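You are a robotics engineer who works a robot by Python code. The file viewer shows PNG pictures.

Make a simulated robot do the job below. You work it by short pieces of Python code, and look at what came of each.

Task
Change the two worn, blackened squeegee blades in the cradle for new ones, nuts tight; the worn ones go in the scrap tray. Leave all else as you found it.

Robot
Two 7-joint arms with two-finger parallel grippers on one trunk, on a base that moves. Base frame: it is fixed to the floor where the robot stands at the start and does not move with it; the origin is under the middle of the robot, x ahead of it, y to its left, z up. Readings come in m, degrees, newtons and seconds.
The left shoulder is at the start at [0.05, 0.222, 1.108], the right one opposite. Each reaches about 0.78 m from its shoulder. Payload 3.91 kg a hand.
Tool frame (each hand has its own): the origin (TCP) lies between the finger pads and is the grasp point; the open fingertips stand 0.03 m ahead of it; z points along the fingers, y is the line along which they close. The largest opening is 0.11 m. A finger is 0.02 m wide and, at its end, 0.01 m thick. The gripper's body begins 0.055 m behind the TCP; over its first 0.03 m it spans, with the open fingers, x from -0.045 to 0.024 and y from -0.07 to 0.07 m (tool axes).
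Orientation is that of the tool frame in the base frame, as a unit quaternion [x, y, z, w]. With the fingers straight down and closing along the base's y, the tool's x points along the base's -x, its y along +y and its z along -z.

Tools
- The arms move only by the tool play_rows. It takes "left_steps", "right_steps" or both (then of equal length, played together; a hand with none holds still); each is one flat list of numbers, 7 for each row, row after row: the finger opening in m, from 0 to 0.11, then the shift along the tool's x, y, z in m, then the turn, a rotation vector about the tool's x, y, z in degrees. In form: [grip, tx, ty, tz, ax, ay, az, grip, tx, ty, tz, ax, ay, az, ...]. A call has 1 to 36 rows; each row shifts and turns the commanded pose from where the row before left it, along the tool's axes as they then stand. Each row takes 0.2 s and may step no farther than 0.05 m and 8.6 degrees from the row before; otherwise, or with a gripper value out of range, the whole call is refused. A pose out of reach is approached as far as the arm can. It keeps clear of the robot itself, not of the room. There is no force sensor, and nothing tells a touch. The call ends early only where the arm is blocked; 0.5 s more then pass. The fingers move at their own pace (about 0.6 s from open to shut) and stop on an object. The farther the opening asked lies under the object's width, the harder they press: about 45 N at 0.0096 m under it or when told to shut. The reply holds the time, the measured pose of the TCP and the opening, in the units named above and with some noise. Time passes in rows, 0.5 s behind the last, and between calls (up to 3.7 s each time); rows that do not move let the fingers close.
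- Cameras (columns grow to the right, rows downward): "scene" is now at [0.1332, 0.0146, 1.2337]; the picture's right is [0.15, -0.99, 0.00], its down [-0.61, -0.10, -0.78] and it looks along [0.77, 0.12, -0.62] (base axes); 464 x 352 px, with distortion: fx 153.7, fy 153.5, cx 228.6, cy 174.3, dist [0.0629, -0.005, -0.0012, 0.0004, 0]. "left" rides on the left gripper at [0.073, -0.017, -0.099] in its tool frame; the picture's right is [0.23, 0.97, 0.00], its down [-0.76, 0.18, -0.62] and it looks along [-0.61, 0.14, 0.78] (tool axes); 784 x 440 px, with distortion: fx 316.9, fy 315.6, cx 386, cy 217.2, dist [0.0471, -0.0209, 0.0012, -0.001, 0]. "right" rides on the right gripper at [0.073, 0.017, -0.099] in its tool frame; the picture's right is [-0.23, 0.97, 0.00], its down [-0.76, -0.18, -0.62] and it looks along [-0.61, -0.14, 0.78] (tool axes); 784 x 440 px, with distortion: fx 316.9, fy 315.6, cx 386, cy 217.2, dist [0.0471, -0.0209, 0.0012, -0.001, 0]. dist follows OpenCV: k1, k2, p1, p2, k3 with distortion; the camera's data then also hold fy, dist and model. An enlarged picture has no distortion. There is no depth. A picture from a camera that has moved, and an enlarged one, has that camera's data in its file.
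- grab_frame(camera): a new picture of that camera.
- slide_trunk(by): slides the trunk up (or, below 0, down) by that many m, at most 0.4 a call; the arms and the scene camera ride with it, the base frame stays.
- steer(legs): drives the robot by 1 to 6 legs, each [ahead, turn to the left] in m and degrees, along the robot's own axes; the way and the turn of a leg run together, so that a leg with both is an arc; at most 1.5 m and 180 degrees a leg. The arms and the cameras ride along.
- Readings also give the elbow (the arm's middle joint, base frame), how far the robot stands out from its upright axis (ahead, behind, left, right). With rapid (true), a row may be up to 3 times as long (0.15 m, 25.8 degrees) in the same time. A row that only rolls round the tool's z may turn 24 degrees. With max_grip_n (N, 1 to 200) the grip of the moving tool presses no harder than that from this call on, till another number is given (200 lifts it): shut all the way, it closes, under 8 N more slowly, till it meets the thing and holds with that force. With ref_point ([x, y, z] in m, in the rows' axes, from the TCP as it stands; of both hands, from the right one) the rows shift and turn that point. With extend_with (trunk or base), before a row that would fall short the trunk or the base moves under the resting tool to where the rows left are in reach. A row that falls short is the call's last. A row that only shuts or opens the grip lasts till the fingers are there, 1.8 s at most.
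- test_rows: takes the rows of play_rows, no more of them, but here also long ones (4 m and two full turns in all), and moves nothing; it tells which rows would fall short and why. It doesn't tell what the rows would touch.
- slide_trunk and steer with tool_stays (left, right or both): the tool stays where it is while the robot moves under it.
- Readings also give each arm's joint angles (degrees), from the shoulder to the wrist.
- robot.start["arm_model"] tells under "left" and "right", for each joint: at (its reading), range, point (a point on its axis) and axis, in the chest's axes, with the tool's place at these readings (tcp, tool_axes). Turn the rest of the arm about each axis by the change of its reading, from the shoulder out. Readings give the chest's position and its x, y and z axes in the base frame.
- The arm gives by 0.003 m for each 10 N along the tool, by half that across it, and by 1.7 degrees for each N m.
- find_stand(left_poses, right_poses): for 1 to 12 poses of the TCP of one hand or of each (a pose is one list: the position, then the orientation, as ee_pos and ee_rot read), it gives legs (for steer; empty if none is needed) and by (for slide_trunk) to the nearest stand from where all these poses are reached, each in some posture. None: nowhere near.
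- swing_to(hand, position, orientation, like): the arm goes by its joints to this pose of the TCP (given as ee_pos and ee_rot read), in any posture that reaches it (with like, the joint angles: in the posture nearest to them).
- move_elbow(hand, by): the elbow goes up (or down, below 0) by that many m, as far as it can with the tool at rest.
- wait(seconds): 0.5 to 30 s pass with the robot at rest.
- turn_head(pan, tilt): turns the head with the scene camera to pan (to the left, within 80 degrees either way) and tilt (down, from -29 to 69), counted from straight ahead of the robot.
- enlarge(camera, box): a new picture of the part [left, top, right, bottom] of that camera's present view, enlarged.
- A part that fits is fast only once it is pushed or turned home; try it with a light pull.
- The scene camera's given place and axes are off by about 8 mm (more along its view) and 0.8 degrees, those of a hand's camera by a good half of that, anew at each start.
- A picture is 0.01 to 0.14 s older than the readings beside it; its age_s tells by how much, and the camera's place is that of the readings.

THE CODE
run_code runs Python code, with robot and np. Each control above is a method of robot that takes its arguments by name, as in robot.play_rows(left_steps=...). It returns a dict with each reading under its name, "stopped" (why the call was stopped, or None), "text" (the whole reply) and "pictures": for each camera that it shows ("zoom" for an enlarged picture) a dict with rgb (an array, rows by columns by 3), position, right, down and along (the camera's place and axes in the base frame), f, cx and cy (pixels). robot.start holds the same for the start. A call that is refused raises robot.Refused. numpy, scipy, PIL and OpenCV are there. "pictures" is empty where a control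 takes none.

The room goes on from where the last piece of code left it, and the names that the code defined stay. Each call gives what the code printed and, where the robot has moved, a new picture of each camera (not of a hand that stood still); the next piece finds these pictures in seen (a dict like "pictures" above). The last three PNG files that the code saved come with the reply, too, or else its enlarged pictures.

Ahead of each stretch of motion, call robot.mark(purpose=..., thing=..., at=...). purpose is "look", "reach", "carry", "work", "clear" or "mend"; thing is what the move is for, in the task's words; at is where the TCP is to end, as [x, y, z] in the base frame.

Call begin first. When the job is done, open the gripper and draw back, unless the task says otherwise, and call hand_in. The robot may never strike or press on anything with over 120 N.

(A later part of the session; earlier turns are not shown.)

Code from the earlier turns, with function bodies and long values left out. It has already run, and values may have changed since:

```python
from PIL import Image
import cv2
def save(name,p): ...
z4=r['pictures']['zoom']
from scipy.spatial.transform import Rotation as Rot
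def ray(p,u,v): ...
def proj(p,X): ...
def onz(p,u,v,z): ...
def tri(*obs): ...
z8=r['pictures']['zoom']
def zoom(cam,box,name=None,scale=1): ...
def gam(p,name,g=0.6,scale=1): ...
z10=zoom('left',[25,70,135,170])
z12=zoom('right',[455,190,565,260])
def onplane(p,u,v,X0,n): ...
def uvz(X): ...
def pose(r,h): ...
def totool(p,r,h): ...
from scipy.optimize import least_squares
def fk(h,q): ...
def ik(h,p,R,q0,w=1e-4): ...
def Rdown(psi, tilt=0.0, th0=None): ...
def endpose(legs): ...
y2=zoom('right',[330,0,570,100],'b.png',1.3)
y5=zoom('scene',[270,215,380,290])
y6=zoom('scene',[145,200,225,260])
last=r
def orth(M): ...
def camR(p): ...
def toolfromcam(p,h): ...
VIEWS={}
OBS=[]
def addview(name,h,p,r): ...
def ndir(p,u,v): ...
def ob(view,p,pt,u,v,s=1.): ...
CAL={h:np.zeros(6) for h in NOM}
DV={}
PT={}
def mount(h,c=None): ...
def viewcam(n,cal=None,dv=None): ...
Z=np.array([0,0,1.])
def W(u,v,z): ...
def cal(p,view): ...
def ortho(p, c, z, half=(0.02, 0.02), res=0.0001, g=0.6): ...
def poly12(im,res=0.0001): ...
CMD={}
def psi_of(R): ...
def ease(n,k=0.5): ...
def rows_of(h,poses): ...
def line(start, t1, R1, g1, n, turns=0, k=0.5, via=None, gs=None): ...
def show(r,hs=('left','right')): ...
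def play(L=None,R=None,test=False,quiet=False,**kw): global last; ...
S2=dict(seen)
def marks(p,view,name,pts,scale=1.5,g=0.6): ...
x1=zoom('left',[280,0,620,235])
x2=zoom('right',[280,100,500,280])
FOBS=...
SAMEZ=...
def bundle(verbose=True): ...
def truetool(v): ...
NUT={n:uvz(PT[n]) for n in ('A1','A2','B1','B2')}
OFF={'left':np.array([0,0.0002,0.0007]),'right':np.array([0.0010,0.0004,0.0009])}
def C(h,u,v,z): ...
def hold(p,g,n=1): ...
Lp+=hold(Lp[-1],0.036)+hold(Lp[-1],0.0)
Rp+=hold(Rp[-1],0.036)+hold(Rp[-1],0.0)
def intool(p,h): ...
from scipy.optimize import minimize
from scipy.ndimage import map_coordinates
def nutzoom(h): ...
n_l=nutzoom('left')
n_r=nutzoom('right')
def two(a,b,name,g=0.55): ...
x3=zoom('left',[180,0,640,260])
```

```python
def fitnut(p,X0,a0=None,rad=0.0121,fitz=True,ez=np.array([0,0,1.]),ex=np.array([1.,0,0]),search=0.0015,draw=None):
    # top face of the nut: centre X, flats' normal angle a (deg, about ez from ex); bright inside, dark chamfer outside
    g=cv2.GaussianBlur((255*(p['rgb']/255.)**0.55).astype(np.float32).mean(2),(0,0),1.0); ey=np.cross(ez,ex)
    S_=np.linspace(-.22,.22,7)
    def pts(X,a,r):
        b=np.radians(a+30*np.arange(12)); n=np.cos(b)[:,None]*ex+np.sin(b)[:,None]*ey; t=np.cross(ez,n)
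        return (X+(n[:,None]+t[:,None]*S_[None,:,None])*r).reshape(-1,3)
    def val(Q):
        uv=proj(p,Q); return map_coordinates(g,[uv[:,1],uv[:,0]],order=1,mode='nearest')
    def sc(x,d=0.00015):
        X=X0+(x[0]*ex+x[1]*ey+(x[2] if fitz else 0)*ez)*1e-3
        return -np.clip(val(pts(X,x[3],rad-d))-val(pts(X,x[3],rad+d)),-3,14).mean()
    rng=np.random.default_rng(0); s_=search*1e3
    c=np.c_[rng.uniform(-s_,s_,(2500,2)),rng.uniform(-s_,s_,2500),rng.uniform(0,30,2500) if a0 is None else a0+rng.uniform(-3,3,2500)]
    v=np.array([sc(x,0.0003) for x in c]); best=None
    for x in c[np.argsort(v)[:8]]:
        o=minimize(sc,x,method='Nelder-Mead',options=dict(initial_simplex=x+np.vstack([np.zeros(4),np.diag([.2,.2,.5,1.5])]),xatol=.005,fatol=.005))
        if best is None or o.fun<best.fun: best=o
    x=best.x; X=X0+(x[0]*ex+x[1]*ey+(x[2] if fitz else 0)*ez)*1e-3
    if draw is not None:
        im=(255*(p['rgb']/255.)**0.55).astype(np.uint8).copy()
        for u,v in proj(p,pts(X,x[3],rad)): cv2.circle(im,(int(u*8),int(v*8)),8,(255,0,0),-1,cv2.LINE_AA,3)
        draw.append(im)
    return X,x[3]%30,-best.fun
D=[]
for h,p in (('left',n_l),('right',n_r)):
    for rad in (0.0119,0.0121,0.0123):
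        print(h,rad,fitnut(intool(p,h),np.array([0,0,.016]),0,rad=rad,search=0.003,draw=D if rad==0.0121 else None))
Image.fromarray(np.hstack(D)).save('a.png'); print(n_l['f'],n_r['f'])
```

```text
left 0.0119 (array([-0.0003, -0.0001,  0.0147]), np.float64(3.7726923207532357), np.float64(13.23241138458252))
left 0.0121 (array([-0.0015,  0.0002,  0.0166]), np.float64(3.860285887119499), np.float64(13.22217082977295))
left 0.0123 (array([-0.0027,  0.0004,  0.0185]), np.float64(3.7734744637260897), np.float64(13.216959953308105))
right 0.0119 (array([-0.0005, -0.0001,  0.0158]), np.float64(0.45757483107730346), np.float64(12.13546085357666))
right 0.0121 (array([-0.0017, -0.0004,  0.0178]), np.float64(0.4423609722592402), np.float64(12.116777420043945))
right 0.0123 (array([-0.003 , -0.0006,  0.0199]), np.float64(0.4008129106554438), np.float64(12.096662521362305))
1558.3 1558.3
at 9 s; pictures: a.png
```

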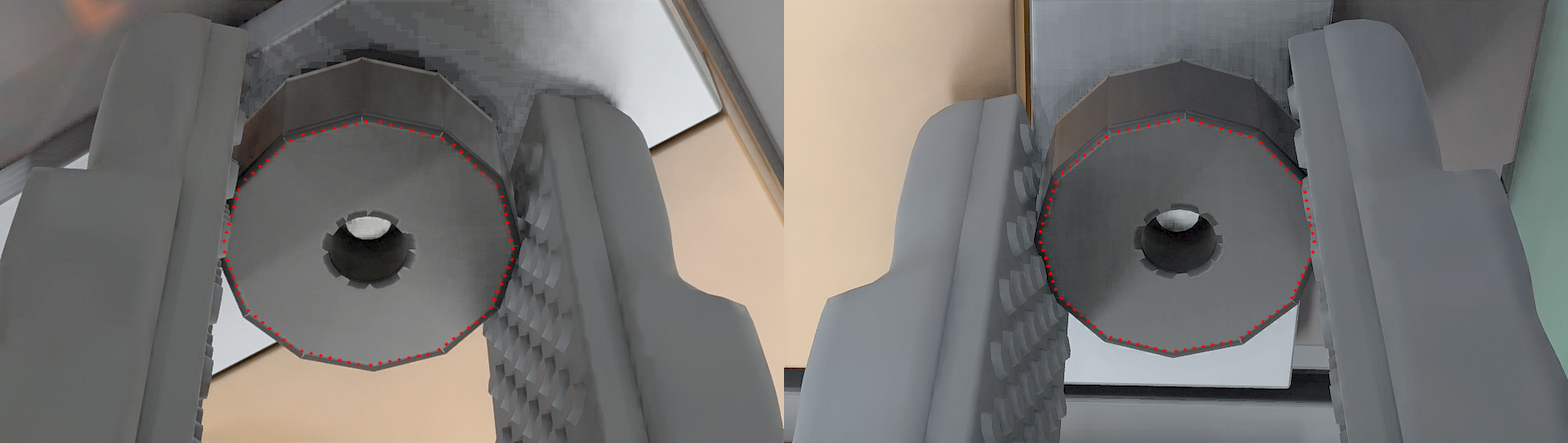

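```python
RAD=0.01196
def Rz(a): return Rot.from_rotvec([0,0,np.radians(a)]).as_matrix()
def roll(start,angs,g,dz_per_turn=0.,axis=None):
    t,R,_=start; out=[]
    for a in np.cumsum(angs):
        t2=t if axis is None else axis+Rz(a)@(t-axis)
        out.append((t2+Z*dz_per_turn*a/360,Rz(a)@R,g))
    return out
def nutstate(hs=('left','right'),name='a.png',z0=0.016,search=0.003):
    D=[];res={}
    for h in hs:
        p=nutzoom(h); X,a,s=fitnut(intool(p,h),np.array([0,0,z0]),None,rad=RAD,search=search,draw=D)
        t1,R1=toolfromcam(p,h); t2,R2=pose(last,h); Xw=(t1+R1@X+t2+R2@X)/2
        print(h,'nut in tool mm',(X*1e3).round(2),'ang',round((a+15)%30-15,1),'score',round(s,1),'world',uvz(Xw),'| cam err',(uvz(t1-CMD[h][0])*1e3).round(1),uvz(Rot.from_matrix(R1@CMD[h][1].T).as_rotvec(degrees=True)).round(2)); res[h]=(X,a,Xw)
    Image.fromarray(np.hstack(D)).save(name); return res
nutstate()
robot.mark(purpose='work',thing='unscrew the first nut of each worn squeegee',at=CMD['left'][0].tolist())
angs=[6,12,18,18,18,18]
r=play(roll(CMD['left'],angs,0.),roll(CMD['right'],angs,0.))
nutstate();
```

```text
left nut in tool mm [-0.57 -0.04 15.18] ang 3.9 score 13.3 world [0.598  0.1603 0.848 ] | cam err [-0.5  0.3 -0.8] [ 0.04 -0.16  0.03]
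right nut in tool mm [-0.86 -0.2  16.43] ang 0.4 score 12.1 world [ 0.5983 -0.1798  0.8477] | cam err [ 1.8 -0.9  1.3] [-0.24 -0.02 -0.08]
t 10.8 stopped None
left uvz [0.5978 0.1611 0.8642] psi -134.7 err mm [-0.3  1.4  0.9] rot [0.2 0.1 0.3] w 0.0247 q [80.9, 60.9, -91.6, 126.0, -99.3, 85.2, -69.0]
right uvz [ 0.5993 -0.1802  0.8657] psi 15.0 err mm [1.5 0.  2.6] rot [ 0.  -0.2  0. ] w 0.0231 q [95.2, 39.0, -107.1, 121.8, -94.2, 76.0, 67.3]
left nut in tool mm [-0.76  0.13 15.65] ang 0.4 score 12.8 world [0.5982 0.1608 0.8481] | cam err [-0.3 -0.5  0. ] [0.26 0.06 0.18]
right nut in tool mm [-0.25  0.05 15.18] ang 5.4 score 9.8 world [ 0.5993 -0.1802  0.8502] | cam err [1.7 0.3 2. ] [ 0.12 -0.49  0.07]
at 11 s; pictures: scene, right, left, a.png
```

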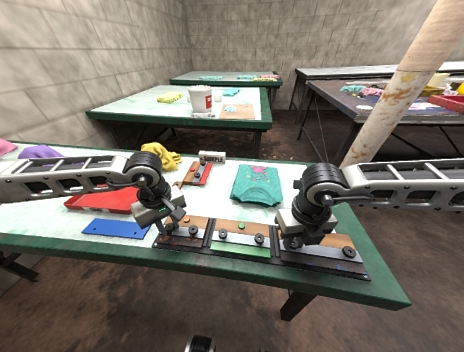

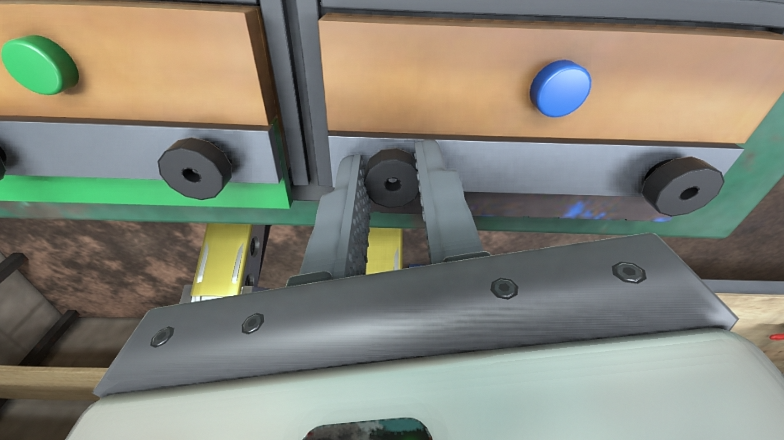

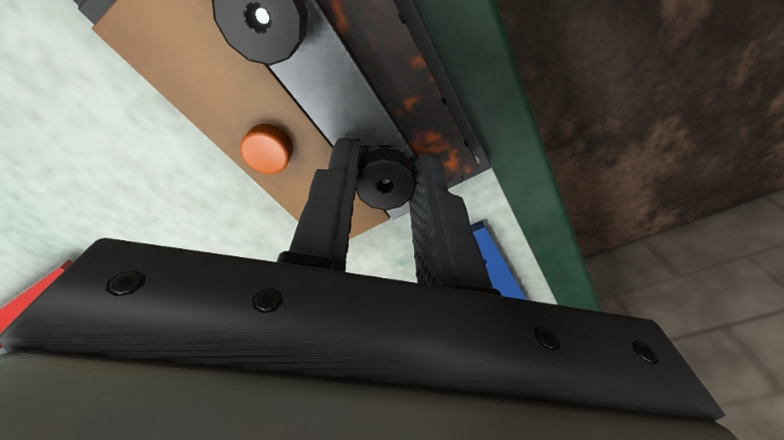

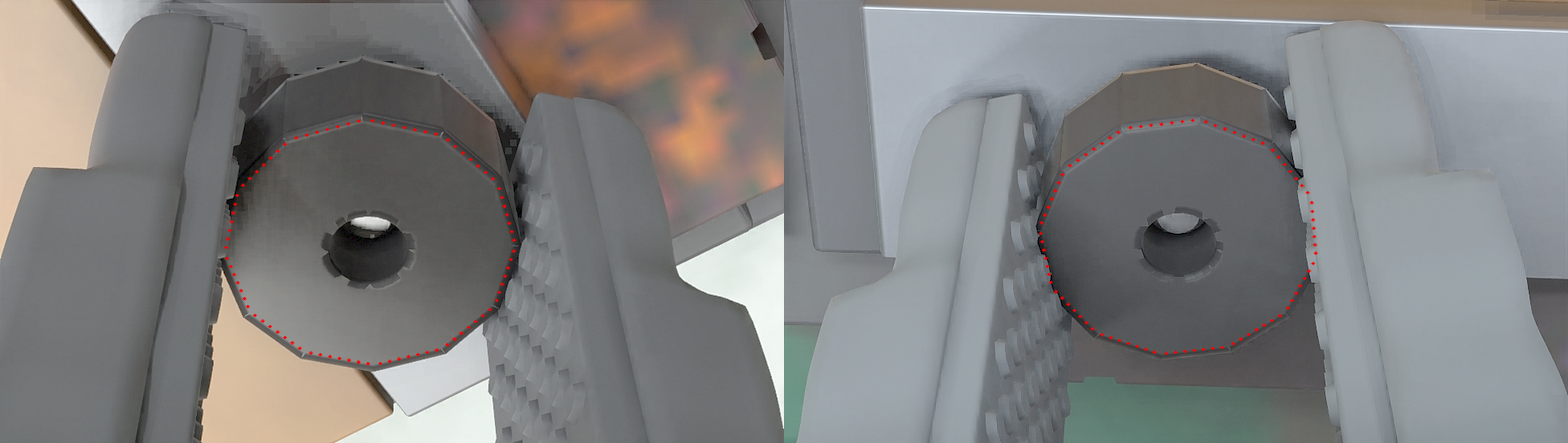

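```python
def rect(p,X,half=0.014,res=0.00005,g=0.5):
    s=np.arange(-half,half,res); XX,YY=np.meshgrid(-s,s,indexing='ij')
    Q=np.stack([XX+X[0],YY+X[1],0*XX+X[2]],-1)-p['position']; cx,cy,cz=Q@p['right'],Q@p['down'],Q@p['along']
    im=cv2.remap(p['rgb'],(cx/cz*p['f']+p['cx']).astype(np.float32),(cy/cz*p['f']+p['cy']).astype(np.float32),cv2.INTER_CUBIC)
    return (255*(im/255.)**g).astype(np.uint8)
n_l2=nutzoom('left'); n_r2=nutzoom('right')
a=np.hstack([rect(intool(n_l,'left'),[-.00057,0,.0152],0.014,0.00006),rect(intool(n_l2,'left'),[-.00057,0,.0152],0.014,0.00006)])
b=np.hstack([rect(intool(n_r,'right'),[-.00086,-.0002,.0164],0.014,0.00006),rect(intool(n_r2,'right'),[-.00086,-.0002,.0164],0.014,0.00006)])
Image.fromarray(np.vstack([a,b])).save('a.png')
```

```text
at 11 s; pictures: a.png
```

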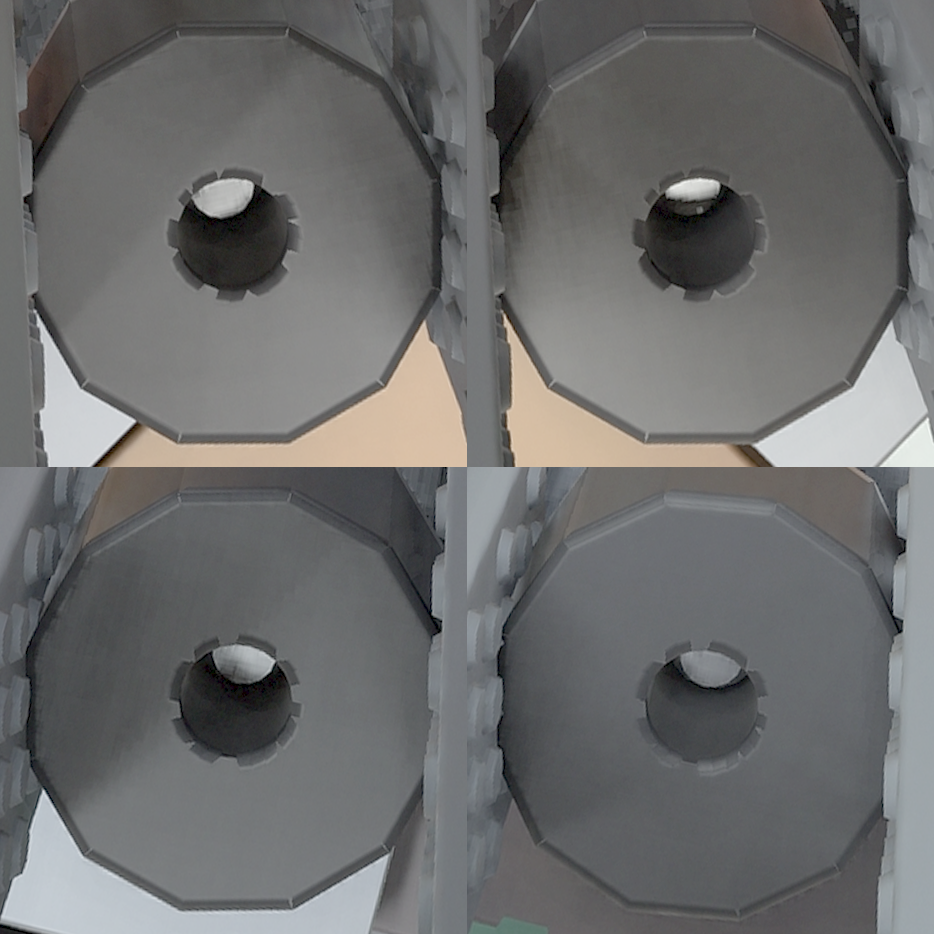

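```python
angs=[14]+[23]*9+[13]; print(sum(angs))
Lp=roll(CMD['left'],angs,0.,0.004); Rp=roll(CMD['right'],angs,0.,0.004)
robot.test_rows(left_steps=rows_of('left',Lp),right_steps=rows_of('right',Rp))['text']
r=play(Lp,Rp,rapid=True)
nutstate();
```

```text
234
t 14.1 stopped None
left uvz [0.5976 0.161  0.8664] psi 99.0 err mm [-0.5  1.4  0.5] rot [ 0.2 -0.2  0. ] w 0.0247 q [74.8, 61.0, -84.1, 126.4, -100.6, 88.5, 164.4]
right uvz [ 0.5969 -0.1804  0.8657] psi -111.2 err mm [-0.9 -0.1  0. ] rot [ 0.3  0.2 -0.2] w 0.023 q [98.9, 38.5, -110.7, 122.0, -92.0, 73.2, -166.7]
left nut in tool mm [-1.08  0.19 15.76] ang -0.9 score 13.7 world [0.5981 0.1593 0.8507] | cam err [-0.2 -0.1  0.6] [ 0.27 -0.21 -0.14]
right nut in tool mm [-1.27 -0.02 16.75] ang 5.5 score 12.6 world [ 0.5974 -0.1796  0.8494] | cam err [-0.7 -1.1  1. ] [ 0.24  0.11 -0.2 ]
at 14 s; pictures: scene, right, left, a.png
```

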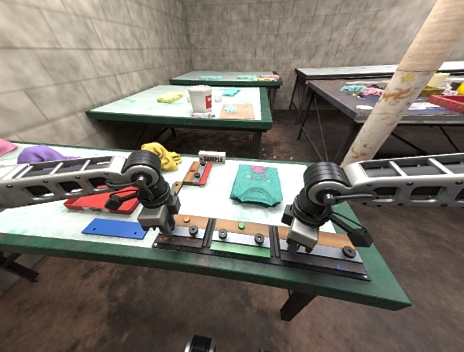

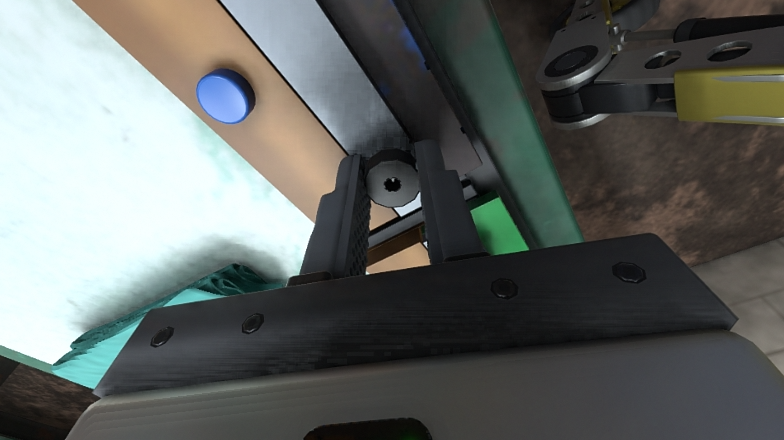

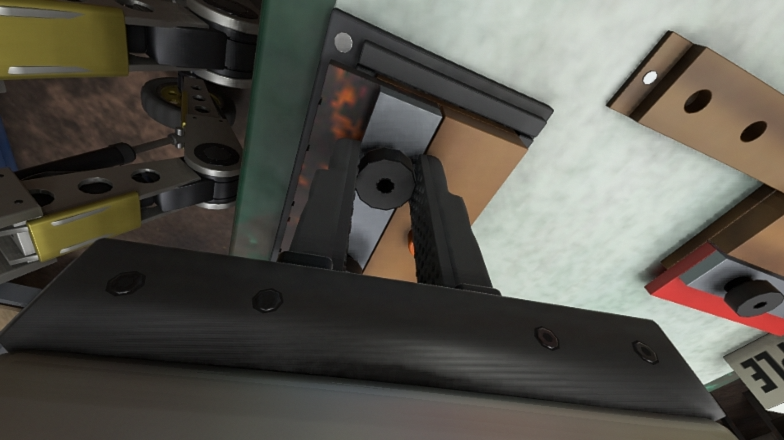

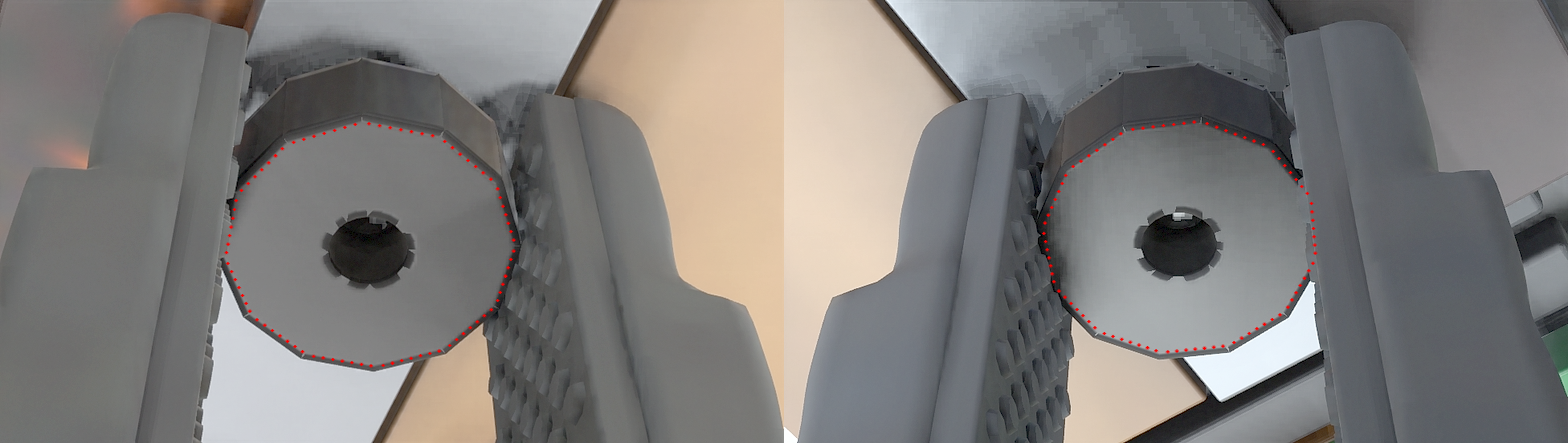

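```python
def prof(total,mx=24.):
    n=int(np.ceil((abs(total)+0.9*mx)/mx)); 
    if n<3: return [total/n]*n
    w=np.r_[0.55,np.ones(n-2),0.55]; return list(total*w/w.sum())
def same_len(*tot):
    n=max(len(prof(t)) for t in tot); w=np.r_[0.55,np.ones(n-2),0.55]; return [list(t*w/w.sum()) for t in tot]
aL,aR=same_len(-330,-335.5); print(len(aL),aR[1])
Lp=hold(CMD['left'],0.034)+roll(CMD['left'],aL,0.034); Rp=hold(CMD['right'],0.034)+roll(CMD['right'],aR,0.034)
r=play(Lp,Rp)
nutstate();
```

```text
15 -23.79432624113475
t 18.5 stopped None
left uvz [0.5977 0.1598 0.8676] psi 128.9 err mm [-0.3  0.2  1.7] rot [-0.2 -0.  -0.1] w 0.0337 q [84.5, 61.2, -94.6, 126.3, -97.7, 83.8, -165.0]
right uvz [ 0.5973 -0.1802  0.866 ] psi -86.4 err mm [-0.5  0.   0.3] rot [ 0.1 -0.1  0.1] w 0.034 q [94.3, 39.5, -105.2, 122.0, -93.9, 77.7, 168.7]
left nut in tool mm [-0.07  0.6  18.33] ang -3.4 score 14.0 world [0.5978 0.1598 0.8489] | cam err [-1.1 -0.5  1. ] [-0.19  0.15  0.08]
right nut in tool mm [-1.35 -0.2  17.76] ang 1.7 score 13.9 world [ 0.598  -0.1789  0.8483] | cam err [ 0.7 -0.1  0.3] [ 0.01 -0.11 -0.07]
at 19 s; pictures: scene, right, left, a.png
```

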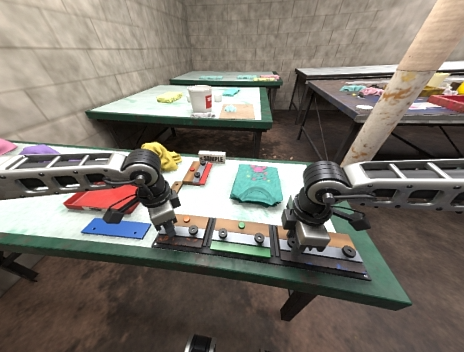

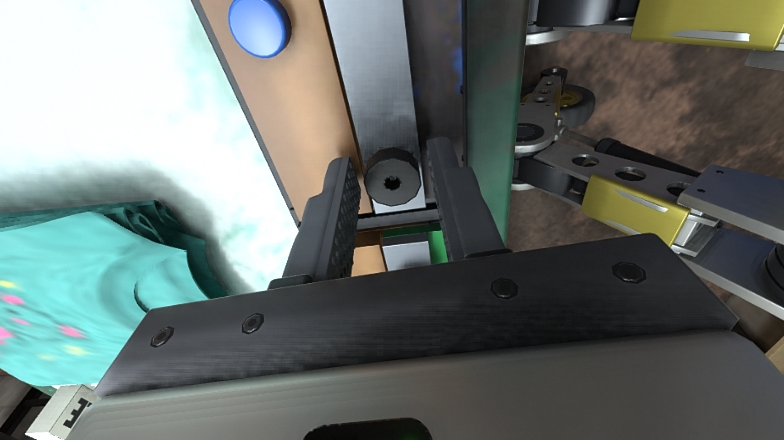

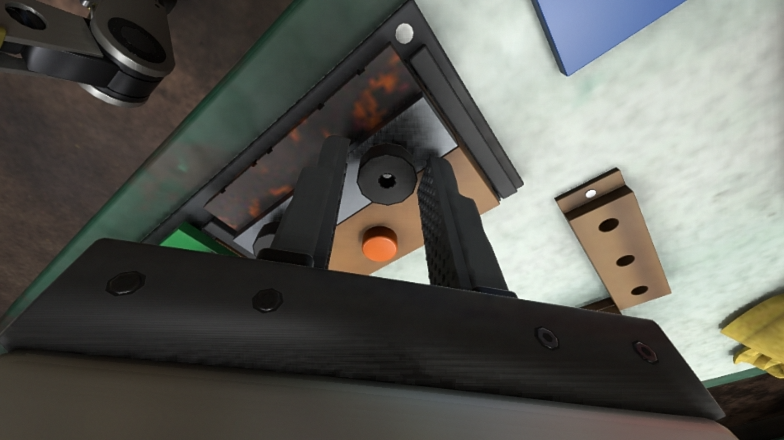

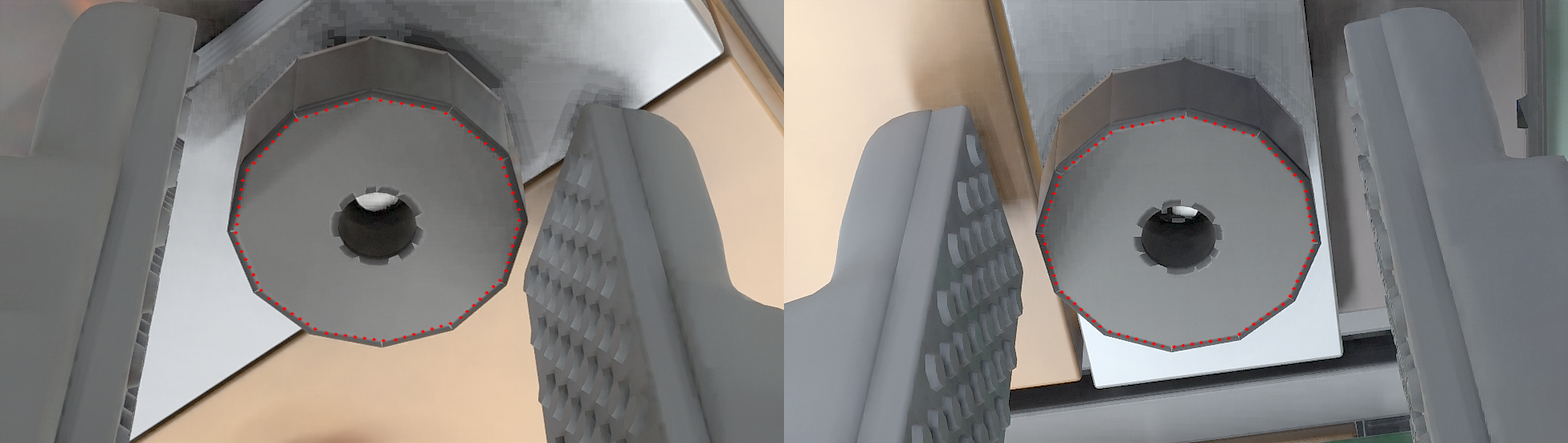

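```python
def fitnut(p,X0,a0=None,rad=None,ez=np.array([0,0,1.]),ex=np.array([1.,0,0]),search=0.0015,draw=None,fitz=True):
    rad=rad or RAD
    g=cv2.GaussianBlur((255*(p['rgb']/255.)**0.55).astype(np.float32).mean(2),(0,0),0.8); ey=np.cross(ez,ex)
    S_=np.linspace(-.21,.21,7)
    def pts(x,r):
        X=X0+(x[0]*ex+x[1]*ey+x[2]*ez)*1e-3
        b=np.radians(x[3]+30*np.arange(12)); n=np.cos(b)[:,None]*ex+np.sin(b)[:,None]*ey; t=np.cross(ez,n)
        return (X+n[:,None]*r+t[:,None]*S_[None,:,None]*rad).reshape(-1,3),np.repeat(n,7,0),X
    def val(Q):
        uv=proj(p,Q); return map_coordinates(g,[uv[:,1],uv[:,0]],order=1,mode='nearest')
    def sc(x,d): 
        v=val(pts(x,rad-d)[0])-val(pts(x,rad+d)[0]); return -(np.sign(v)*np.sqrt(np.abs(v))).clip(-1,6).mean()
    rng=np.random.default_rng(0); s_=search*1e3; N=2500
    c=np.c_[rng.uniform(-s_,s_,(N,2)),rng.uniform(-s_,s_,N)*fitz,rng.uniform(0,30,N) if a0 is None else a0+rng.uniform(-3,3,N)]
    v=np.array([sc(x,0.0003) for x in c]); best=None; m=np.array([1,1,float(fitz),1])
    for x in c[np.argsort(v)[:6]]:
        for d in (0.00025,0.0001):
            o=minimize(lambda y:sc(y*m,d),x,method='Nelder-Mead',options=dict(initial_simplex=x+np.vstack([np.zeros(4),np.diag([.2,.2,.6,2])]),xatol=.01,fatol=.002)); x=o.x*m
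        if best is None or o.fun<best[0]: best=(o.fun,x)
    x=best[1]
    for it in range(3):
        Q,n,X=pts(x,rad); ds=np.linspace(-.0003,.0003,25); Vv=np.array([val(Q+n*d) for d in ds]); G=Vv[:-4]-Vv[4:]; k=G.argmax(0); w=G.max(0); ok=(w>4)&(k>0)&(k<len(G)-1)
        rays=[ray(p,*uv) for uv in proj(p,Q+n*ds[k+2][:,None])]; o=rays[0][0]; Dd=np.array([r[1] for r in rays])
        def f(y):
            y=y*m; _,nn,Xc=pts(y,rad); H=o+Dd*(((Xc-o)@ez)/(Dd@ez))[:,None]; return (((H-Xc)*nn).sum(1)-rad)[ok]*1e3
        s=least_squares(f,x,loss='cauchy',f_scale=0.04); x=s.x*m
    Q,n,X=pts(x,rad)
    if draw is not None:
        im=(255*(p['rgb']/255.)**0.55).astype(np.uint8).copy()
        for u,v in proj(p,Q): cv2.circle(im,(int(u*8),int(v*8)),8,(255,0,0),-1,cv2.LINE_AA,3)
        draw.append(im)
    return X,x[3]%30,float((np.abs(s.fun)<0.06).sum())
for h,p in (('left',n_l),('left',n_l2),('right',n_r),('right',n_r2)): print(h,fitnut(intool(p,h),np.array([0,0,.016]),search=0.003))
nutstate(z0=0.017);
addview('L4','left',seen['left'],last); addview('R4','right',seen['right'],last)
x5=zoom('left',[180,0,640,260]); x6=zoom('right',[220,0,520,230]); n_l4=nutzoom('left'); n_r4=nutzoom('right')
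marks(x5,'L4','b.png',['Acl_lf','Acl_lr','Abl_lf','blkr','blk1','blk2','blk3','blue_fr'],1.5); marks(x3,'L3','c.png',['Acl_lf','Acl_lr','Abl_lf','blkr','blk1','blk2','blk3','blue_fr','A2'],1.5)
```

```text
left (array([-0.0007, -0.    ,  0.0154]), np.float64(29.923685750370126), 75.0)
left (array([-0.0008, -0.    ,  0.0155]), np.float64(0.15640426400338728), 76.0)
right (array([-0.0008, -0.0001,  0.0163]), np.float64(29.62768170517027), 71.0)
right (array([0.0001, 0.0001, 0.0147]), np.float64(5.170242943594799), 43.0)
left nut in tool mm [ 0.08  0.56 18.07] ang 0.1 score 84.0 world [0.5977 0.1599 0.8492] | cam err [-1.1 -0.5  1. ] [-0.19  0.15  0.08]
right nut in tool mm [-1.68 -0.26 18.37] ang 0.5 score 83.0 world [ 0.5981 -0.1786  0.8477] | cam err [ 0.7 -0.1  0.3] [ 0.01 -0.11 -0.07]
at 19 s; pictures: a.png, b.png, c.png
```

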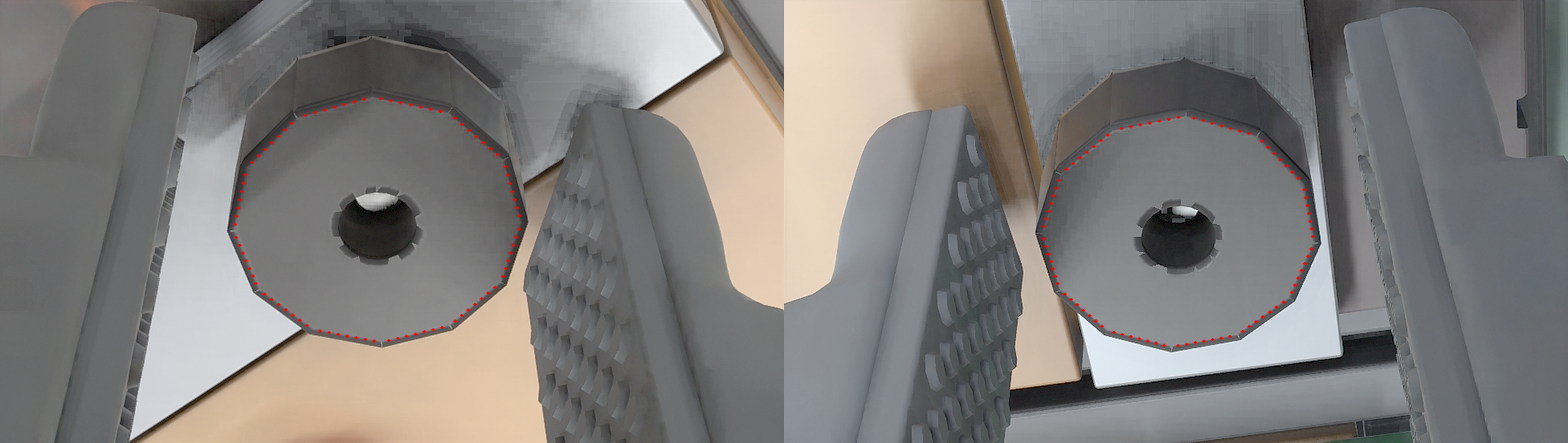

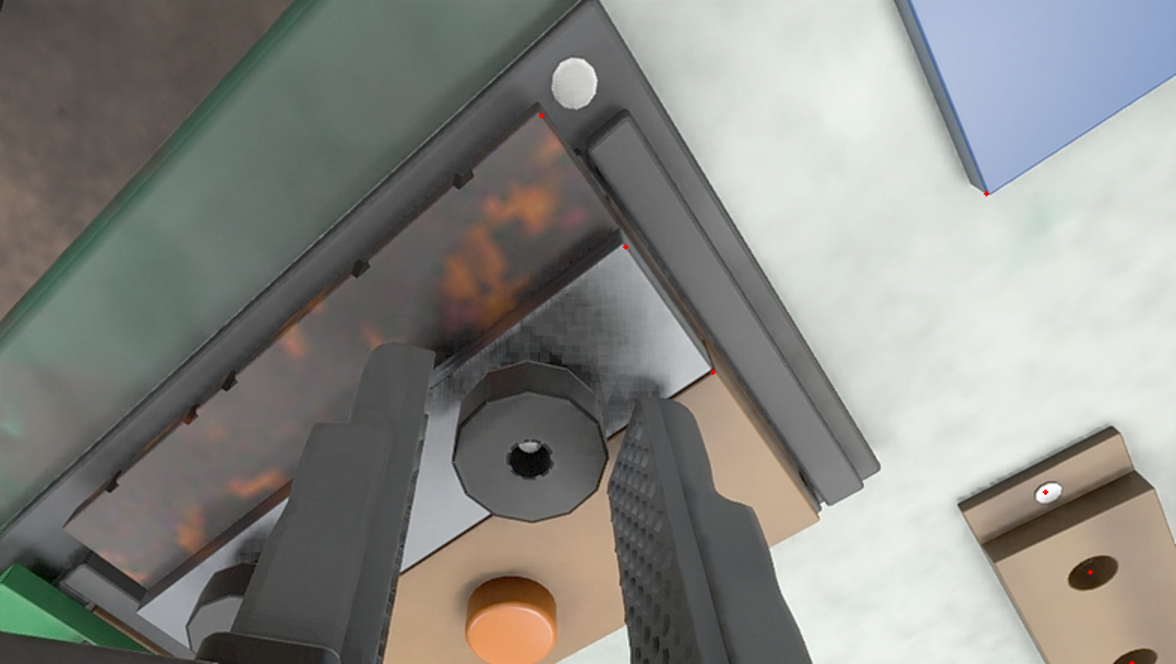

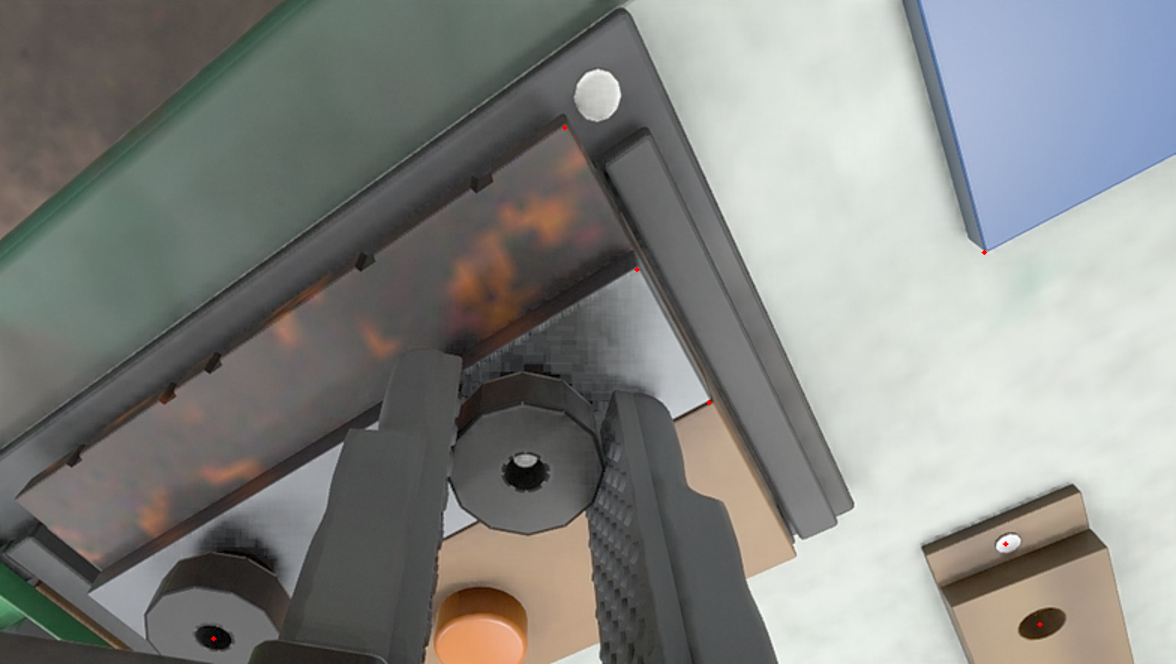

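```python
def up(start,dz,n,g=None,k=0.5,d=Z): return [(start[0]+d*dz*s,start[1],start[2] if g is None else g) for s in ease(n,k)]
Lp=up(CMD['left'],-0.002,1)+hold(up(CMD['left'],-0.002,1)[0],0.0); Lp+=up(Lp[-1],0.004,2)
Rp=up(CMD['right'],-0.002,1)+hold(up(CMD['right'],-0.002,1)[0],0.0); Rp+=up(Rp[-1],0.004,2)
r=play(Lp,Rp)
nutstate(z0=0.017);
addview('L5','left',seen['left'],last); addview('R5','right',seen['right'],last)
x7=zoom('left',[180,0,640,260]); x8=zoom('right',[220,0,520,230])
marks(x7,'L5','b.png',['Acl_lf','Acl_lr','Abl_lf','blkr','blk1','blk2','blk3','blue_fr'],1.5); marks(x8,'R5','c.png',['Bcl_lf','Bcl_lr','Bw_lr','Gcl_rr','Gcl_rf'],1.5)
```

```text
t 20.0 stopped None
left uvz [0.5982 0.1607 0.8687] psi 128.9 err mm [0.1 1.  0.8] rot [-0.1 -0.1 -0.1] w 0.0236 q [84.6, 61.2, -94.5, 126.5, -97.6, 84.1, -164.9]
right uvz [ 0.5988 -0.1807  0.867 ] psi -86.7 err mm [ 1.  -0.5 -0.7] rot [ 0.3 -0.2 -0.2] w 0.0246 q [94.2, 39.6, -105.0, 122.0, -93.8, 77.5, 168.6]
left nut in tool mm [-0.21 -0.02 16.57] ang -0.6 score 70.0 world [0.5983 0.1598 0.8517] | cam err [ 0.1 -0.3 -0.1] [ 0.06 -0.04  0.04]
right nut in tool mm [-0.91 -0.15 16.54] ang 0.4 score 78.0 world [ 0.5987 -0.1799  0.851 ] | cam err [ 0.5 -0.8  0.3] [ 0.36 -0.08 -0.08]
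at 20 s; pictures: scene, right, left, a.png, b.png, c.png
```

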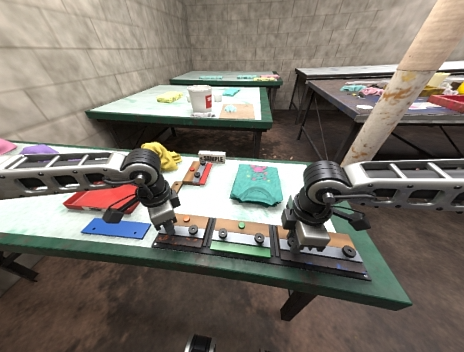

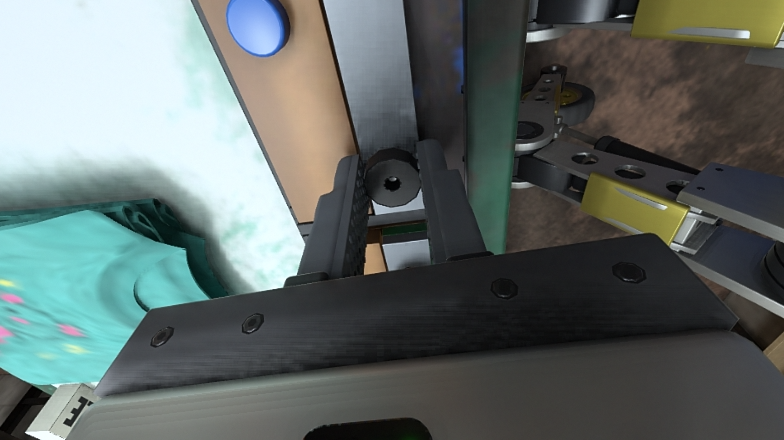

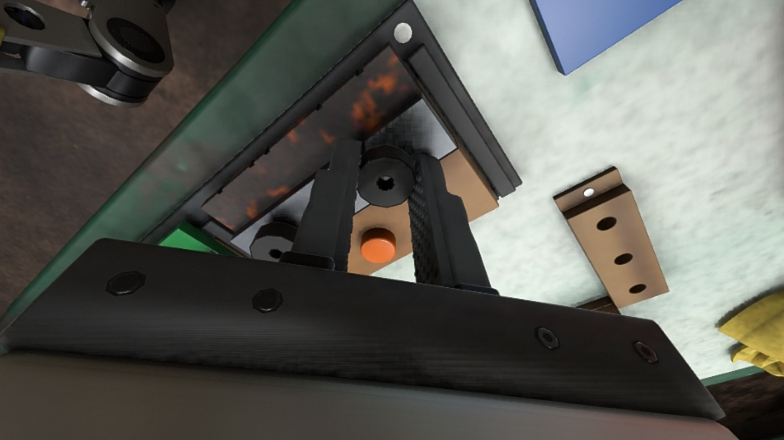

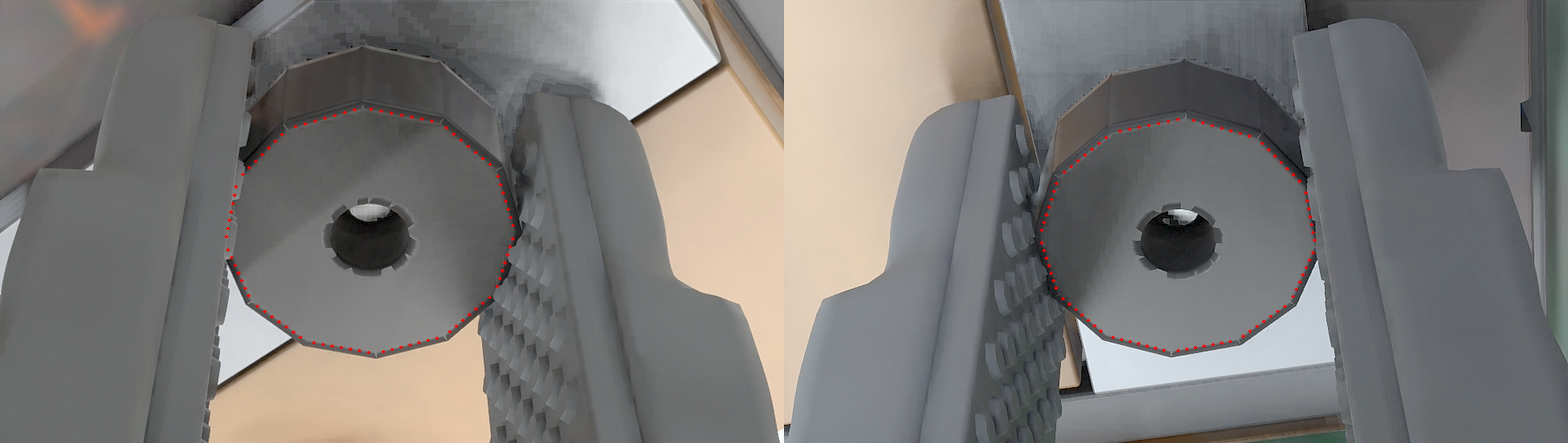

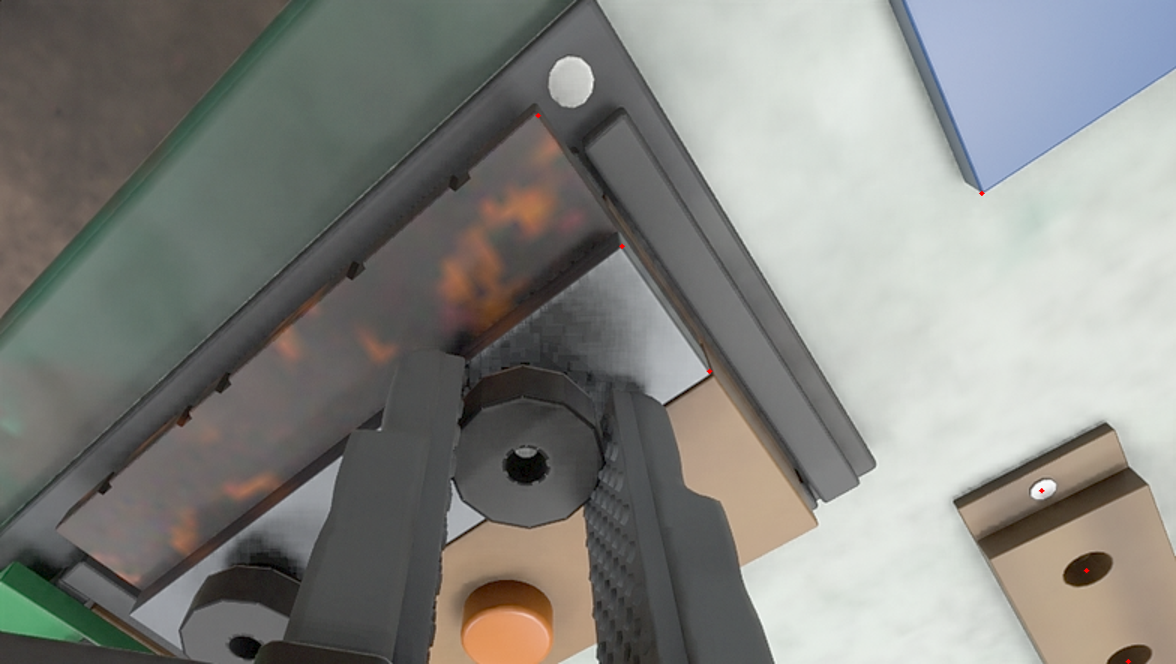

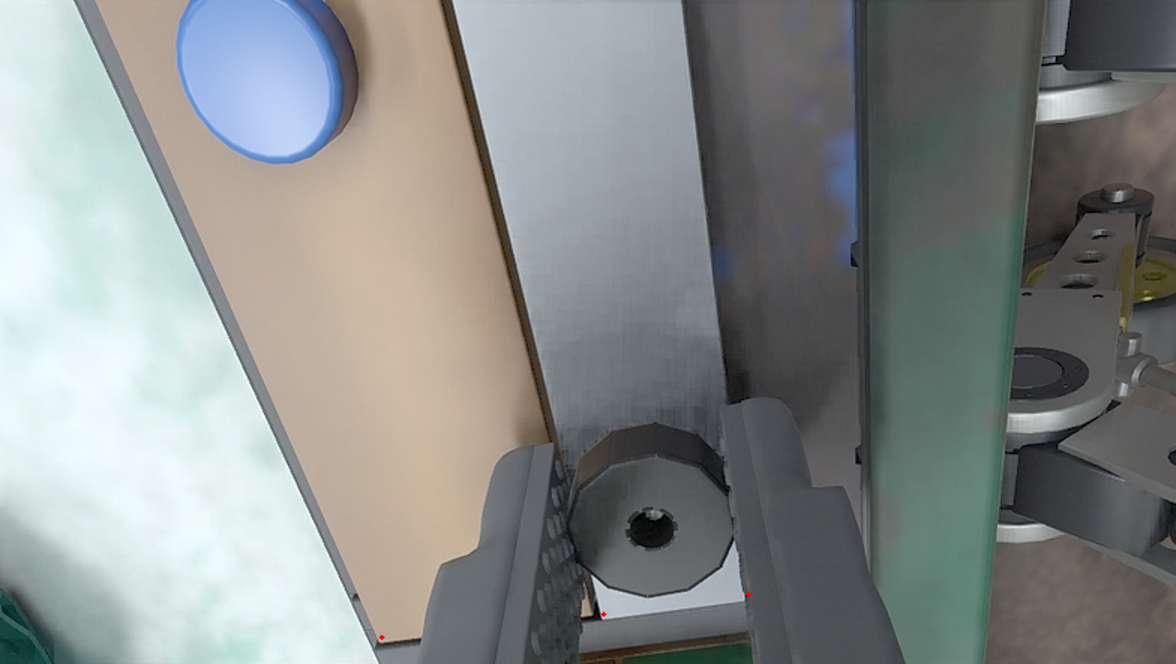

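```python
def stroke(h,total,dzs,g=0.0):
    a=prof(total); P=roll(CMD[h],a,g); s=np.cumsum(a)/total
    return [(p[0]+Z*np.interp(x,*dzs),p[1],g) for p,x in zip(P,s)]
dz=([0,0.15,0.7,1],[0,-0.0024,-0.0018,0.0])
r=play(stroke('left',330,dz),stroke('right',330,dz),rapid=True)
nutstate(z0=0.0165);
def endview(tag):
    for h in ('left','right'): addview(h[0].upper()+tag,h,seen_now(h),last)
def seen_now(h): return last['pictures'][h]
endview('6')
x9=zoom('left',[280,0,580,230]); x10=zoom('right',[280,100,520,280])
marks(x9,'L6','b.png',['Acl_lf','Acl_lr','Abl_lf','blkr'],1.5); marks(x10,'R6','c.png',['Bcl_lf','Bcl_lr','Bw_lr','Gcl_rr','Gcl_rf','Gbl_rf'],1.5)
```

```text
t 23.7 stopped None
left uvz [0.5985 0.1608 0.8692] psi 99.0 err mm [0.5 1.2 1.3] rot [0.1 0.1 0. ] w 0.0237 q [75.9, 61.0, -84.4, 126.4, -99.5, 88.8, 164.5]
right uvz [ 0.5984 -0.1809  0.868 ] psi -116.4 err mm [ 0.6 -0.6  0.3] rot [0.3 0.2 0.1] w 0.0246 q [99.4, 38.4, -110.6, 121.9, -91.3, 73.4, -161.6]
left nut in tool mm [-0.46  0.07 16.96] ang -2.2 score 48.0 world [0.5986 0.1595 0.8518] | cam err [ 0.3 -0.7  0.4] [ 0.25 -0.09 -0.11]
right nut in tool mm [-1.   -0.17 16.67] ang 0.7 score 81.0 world [ 0.5993 -0.1807  0.8514] | cam err [ 1.4 -2.1  0.4] [0.26 0.06 0.11]
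Traceback (most recent call last):
  File "code32", line 11, in <module>
    endview('6')
    ~~~~~~~^^^^^
  File "code32", line 9, in endview
    for h in ('left','right'): addview(h[0].upper()+tag,h,seen_now(h),last)
                                                          ~~~~~~~~^^^
  File "code32", line 10, in seen_now
    def seen_now(h): return last['pictures'][h]
                            ~~~~~~~~~~~~~~~~^^^
KeyError: 'left'
at 24 s; pictures: scene, right, left, a.png
```

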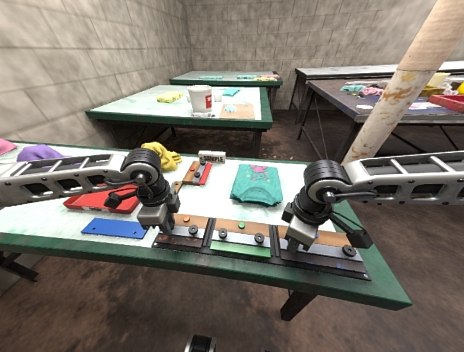

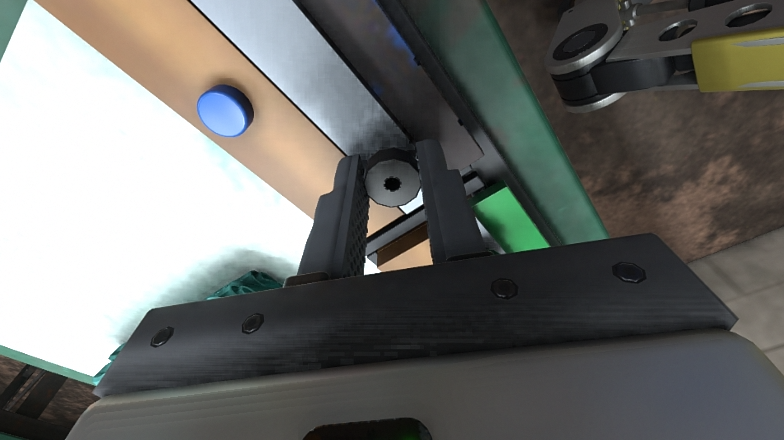

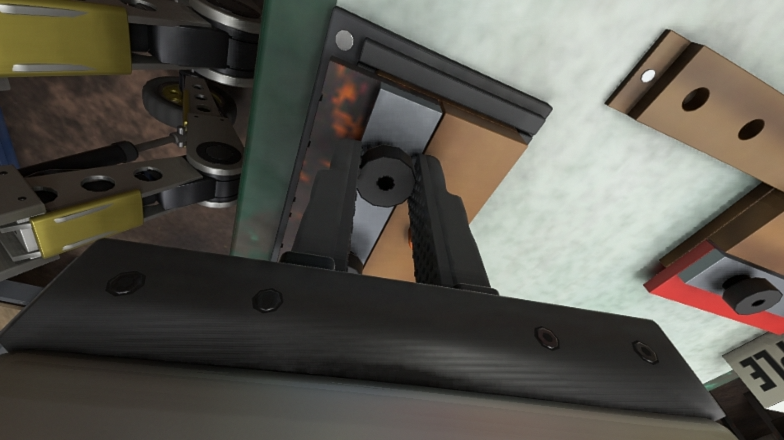

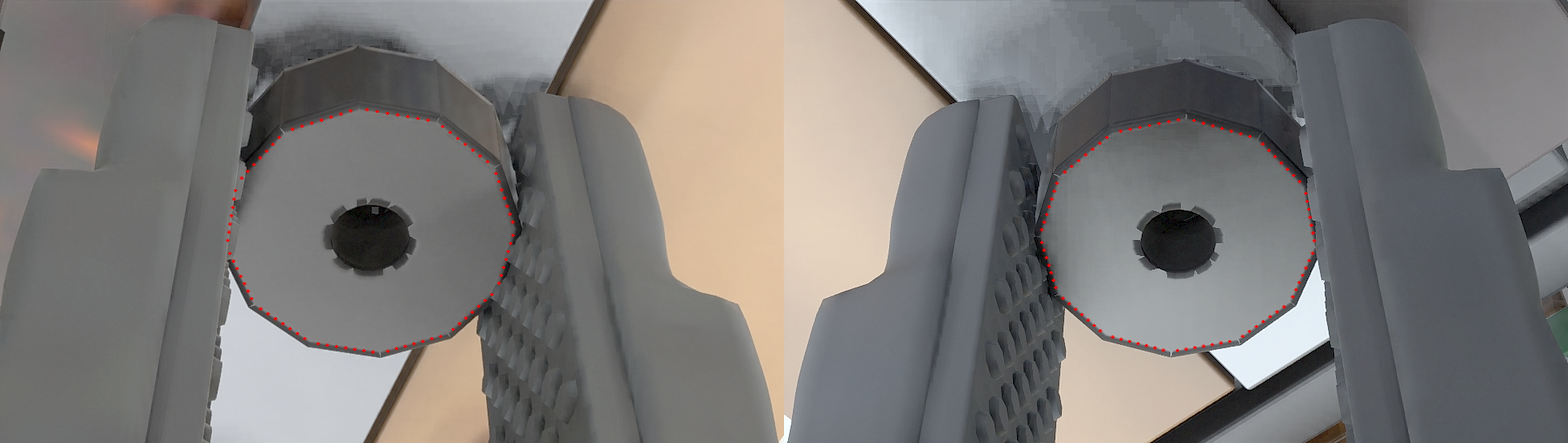

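```python
for k in ('L5','R5'): VIEWS.pop(k)
x9=zoom('left',[280,0,580,230]); x10=zoom('right',[280,100,520,280])
addview('L6','left',x9,last); addview('R6','right',x10,last)
marks(x9,'L6','b.png',['Acl_lf','Acl_lr','Abl_lf','blkr'],1.5); marks(x10,'R6','c.png',['Bcl_lf','Bcl_lr','Bw_lr','Gcl_rr','Gcl_rf','Gbl_rf'],1.5)
y6b=zoom('scene',[145,200,225,260]); y5b=zoom('scene',[270,215,380,290])
Image.fromarray(np.vstack([np.hstack([y6['rgb'],y5['rgb']]),np.hstack([y6b['rgb'],y5b['rgb']])])).resize((1392,1062),Image.BICUBIC).save('a.png')
```

```text
at 24 s; pictures: b.png, c.png, a.png
```

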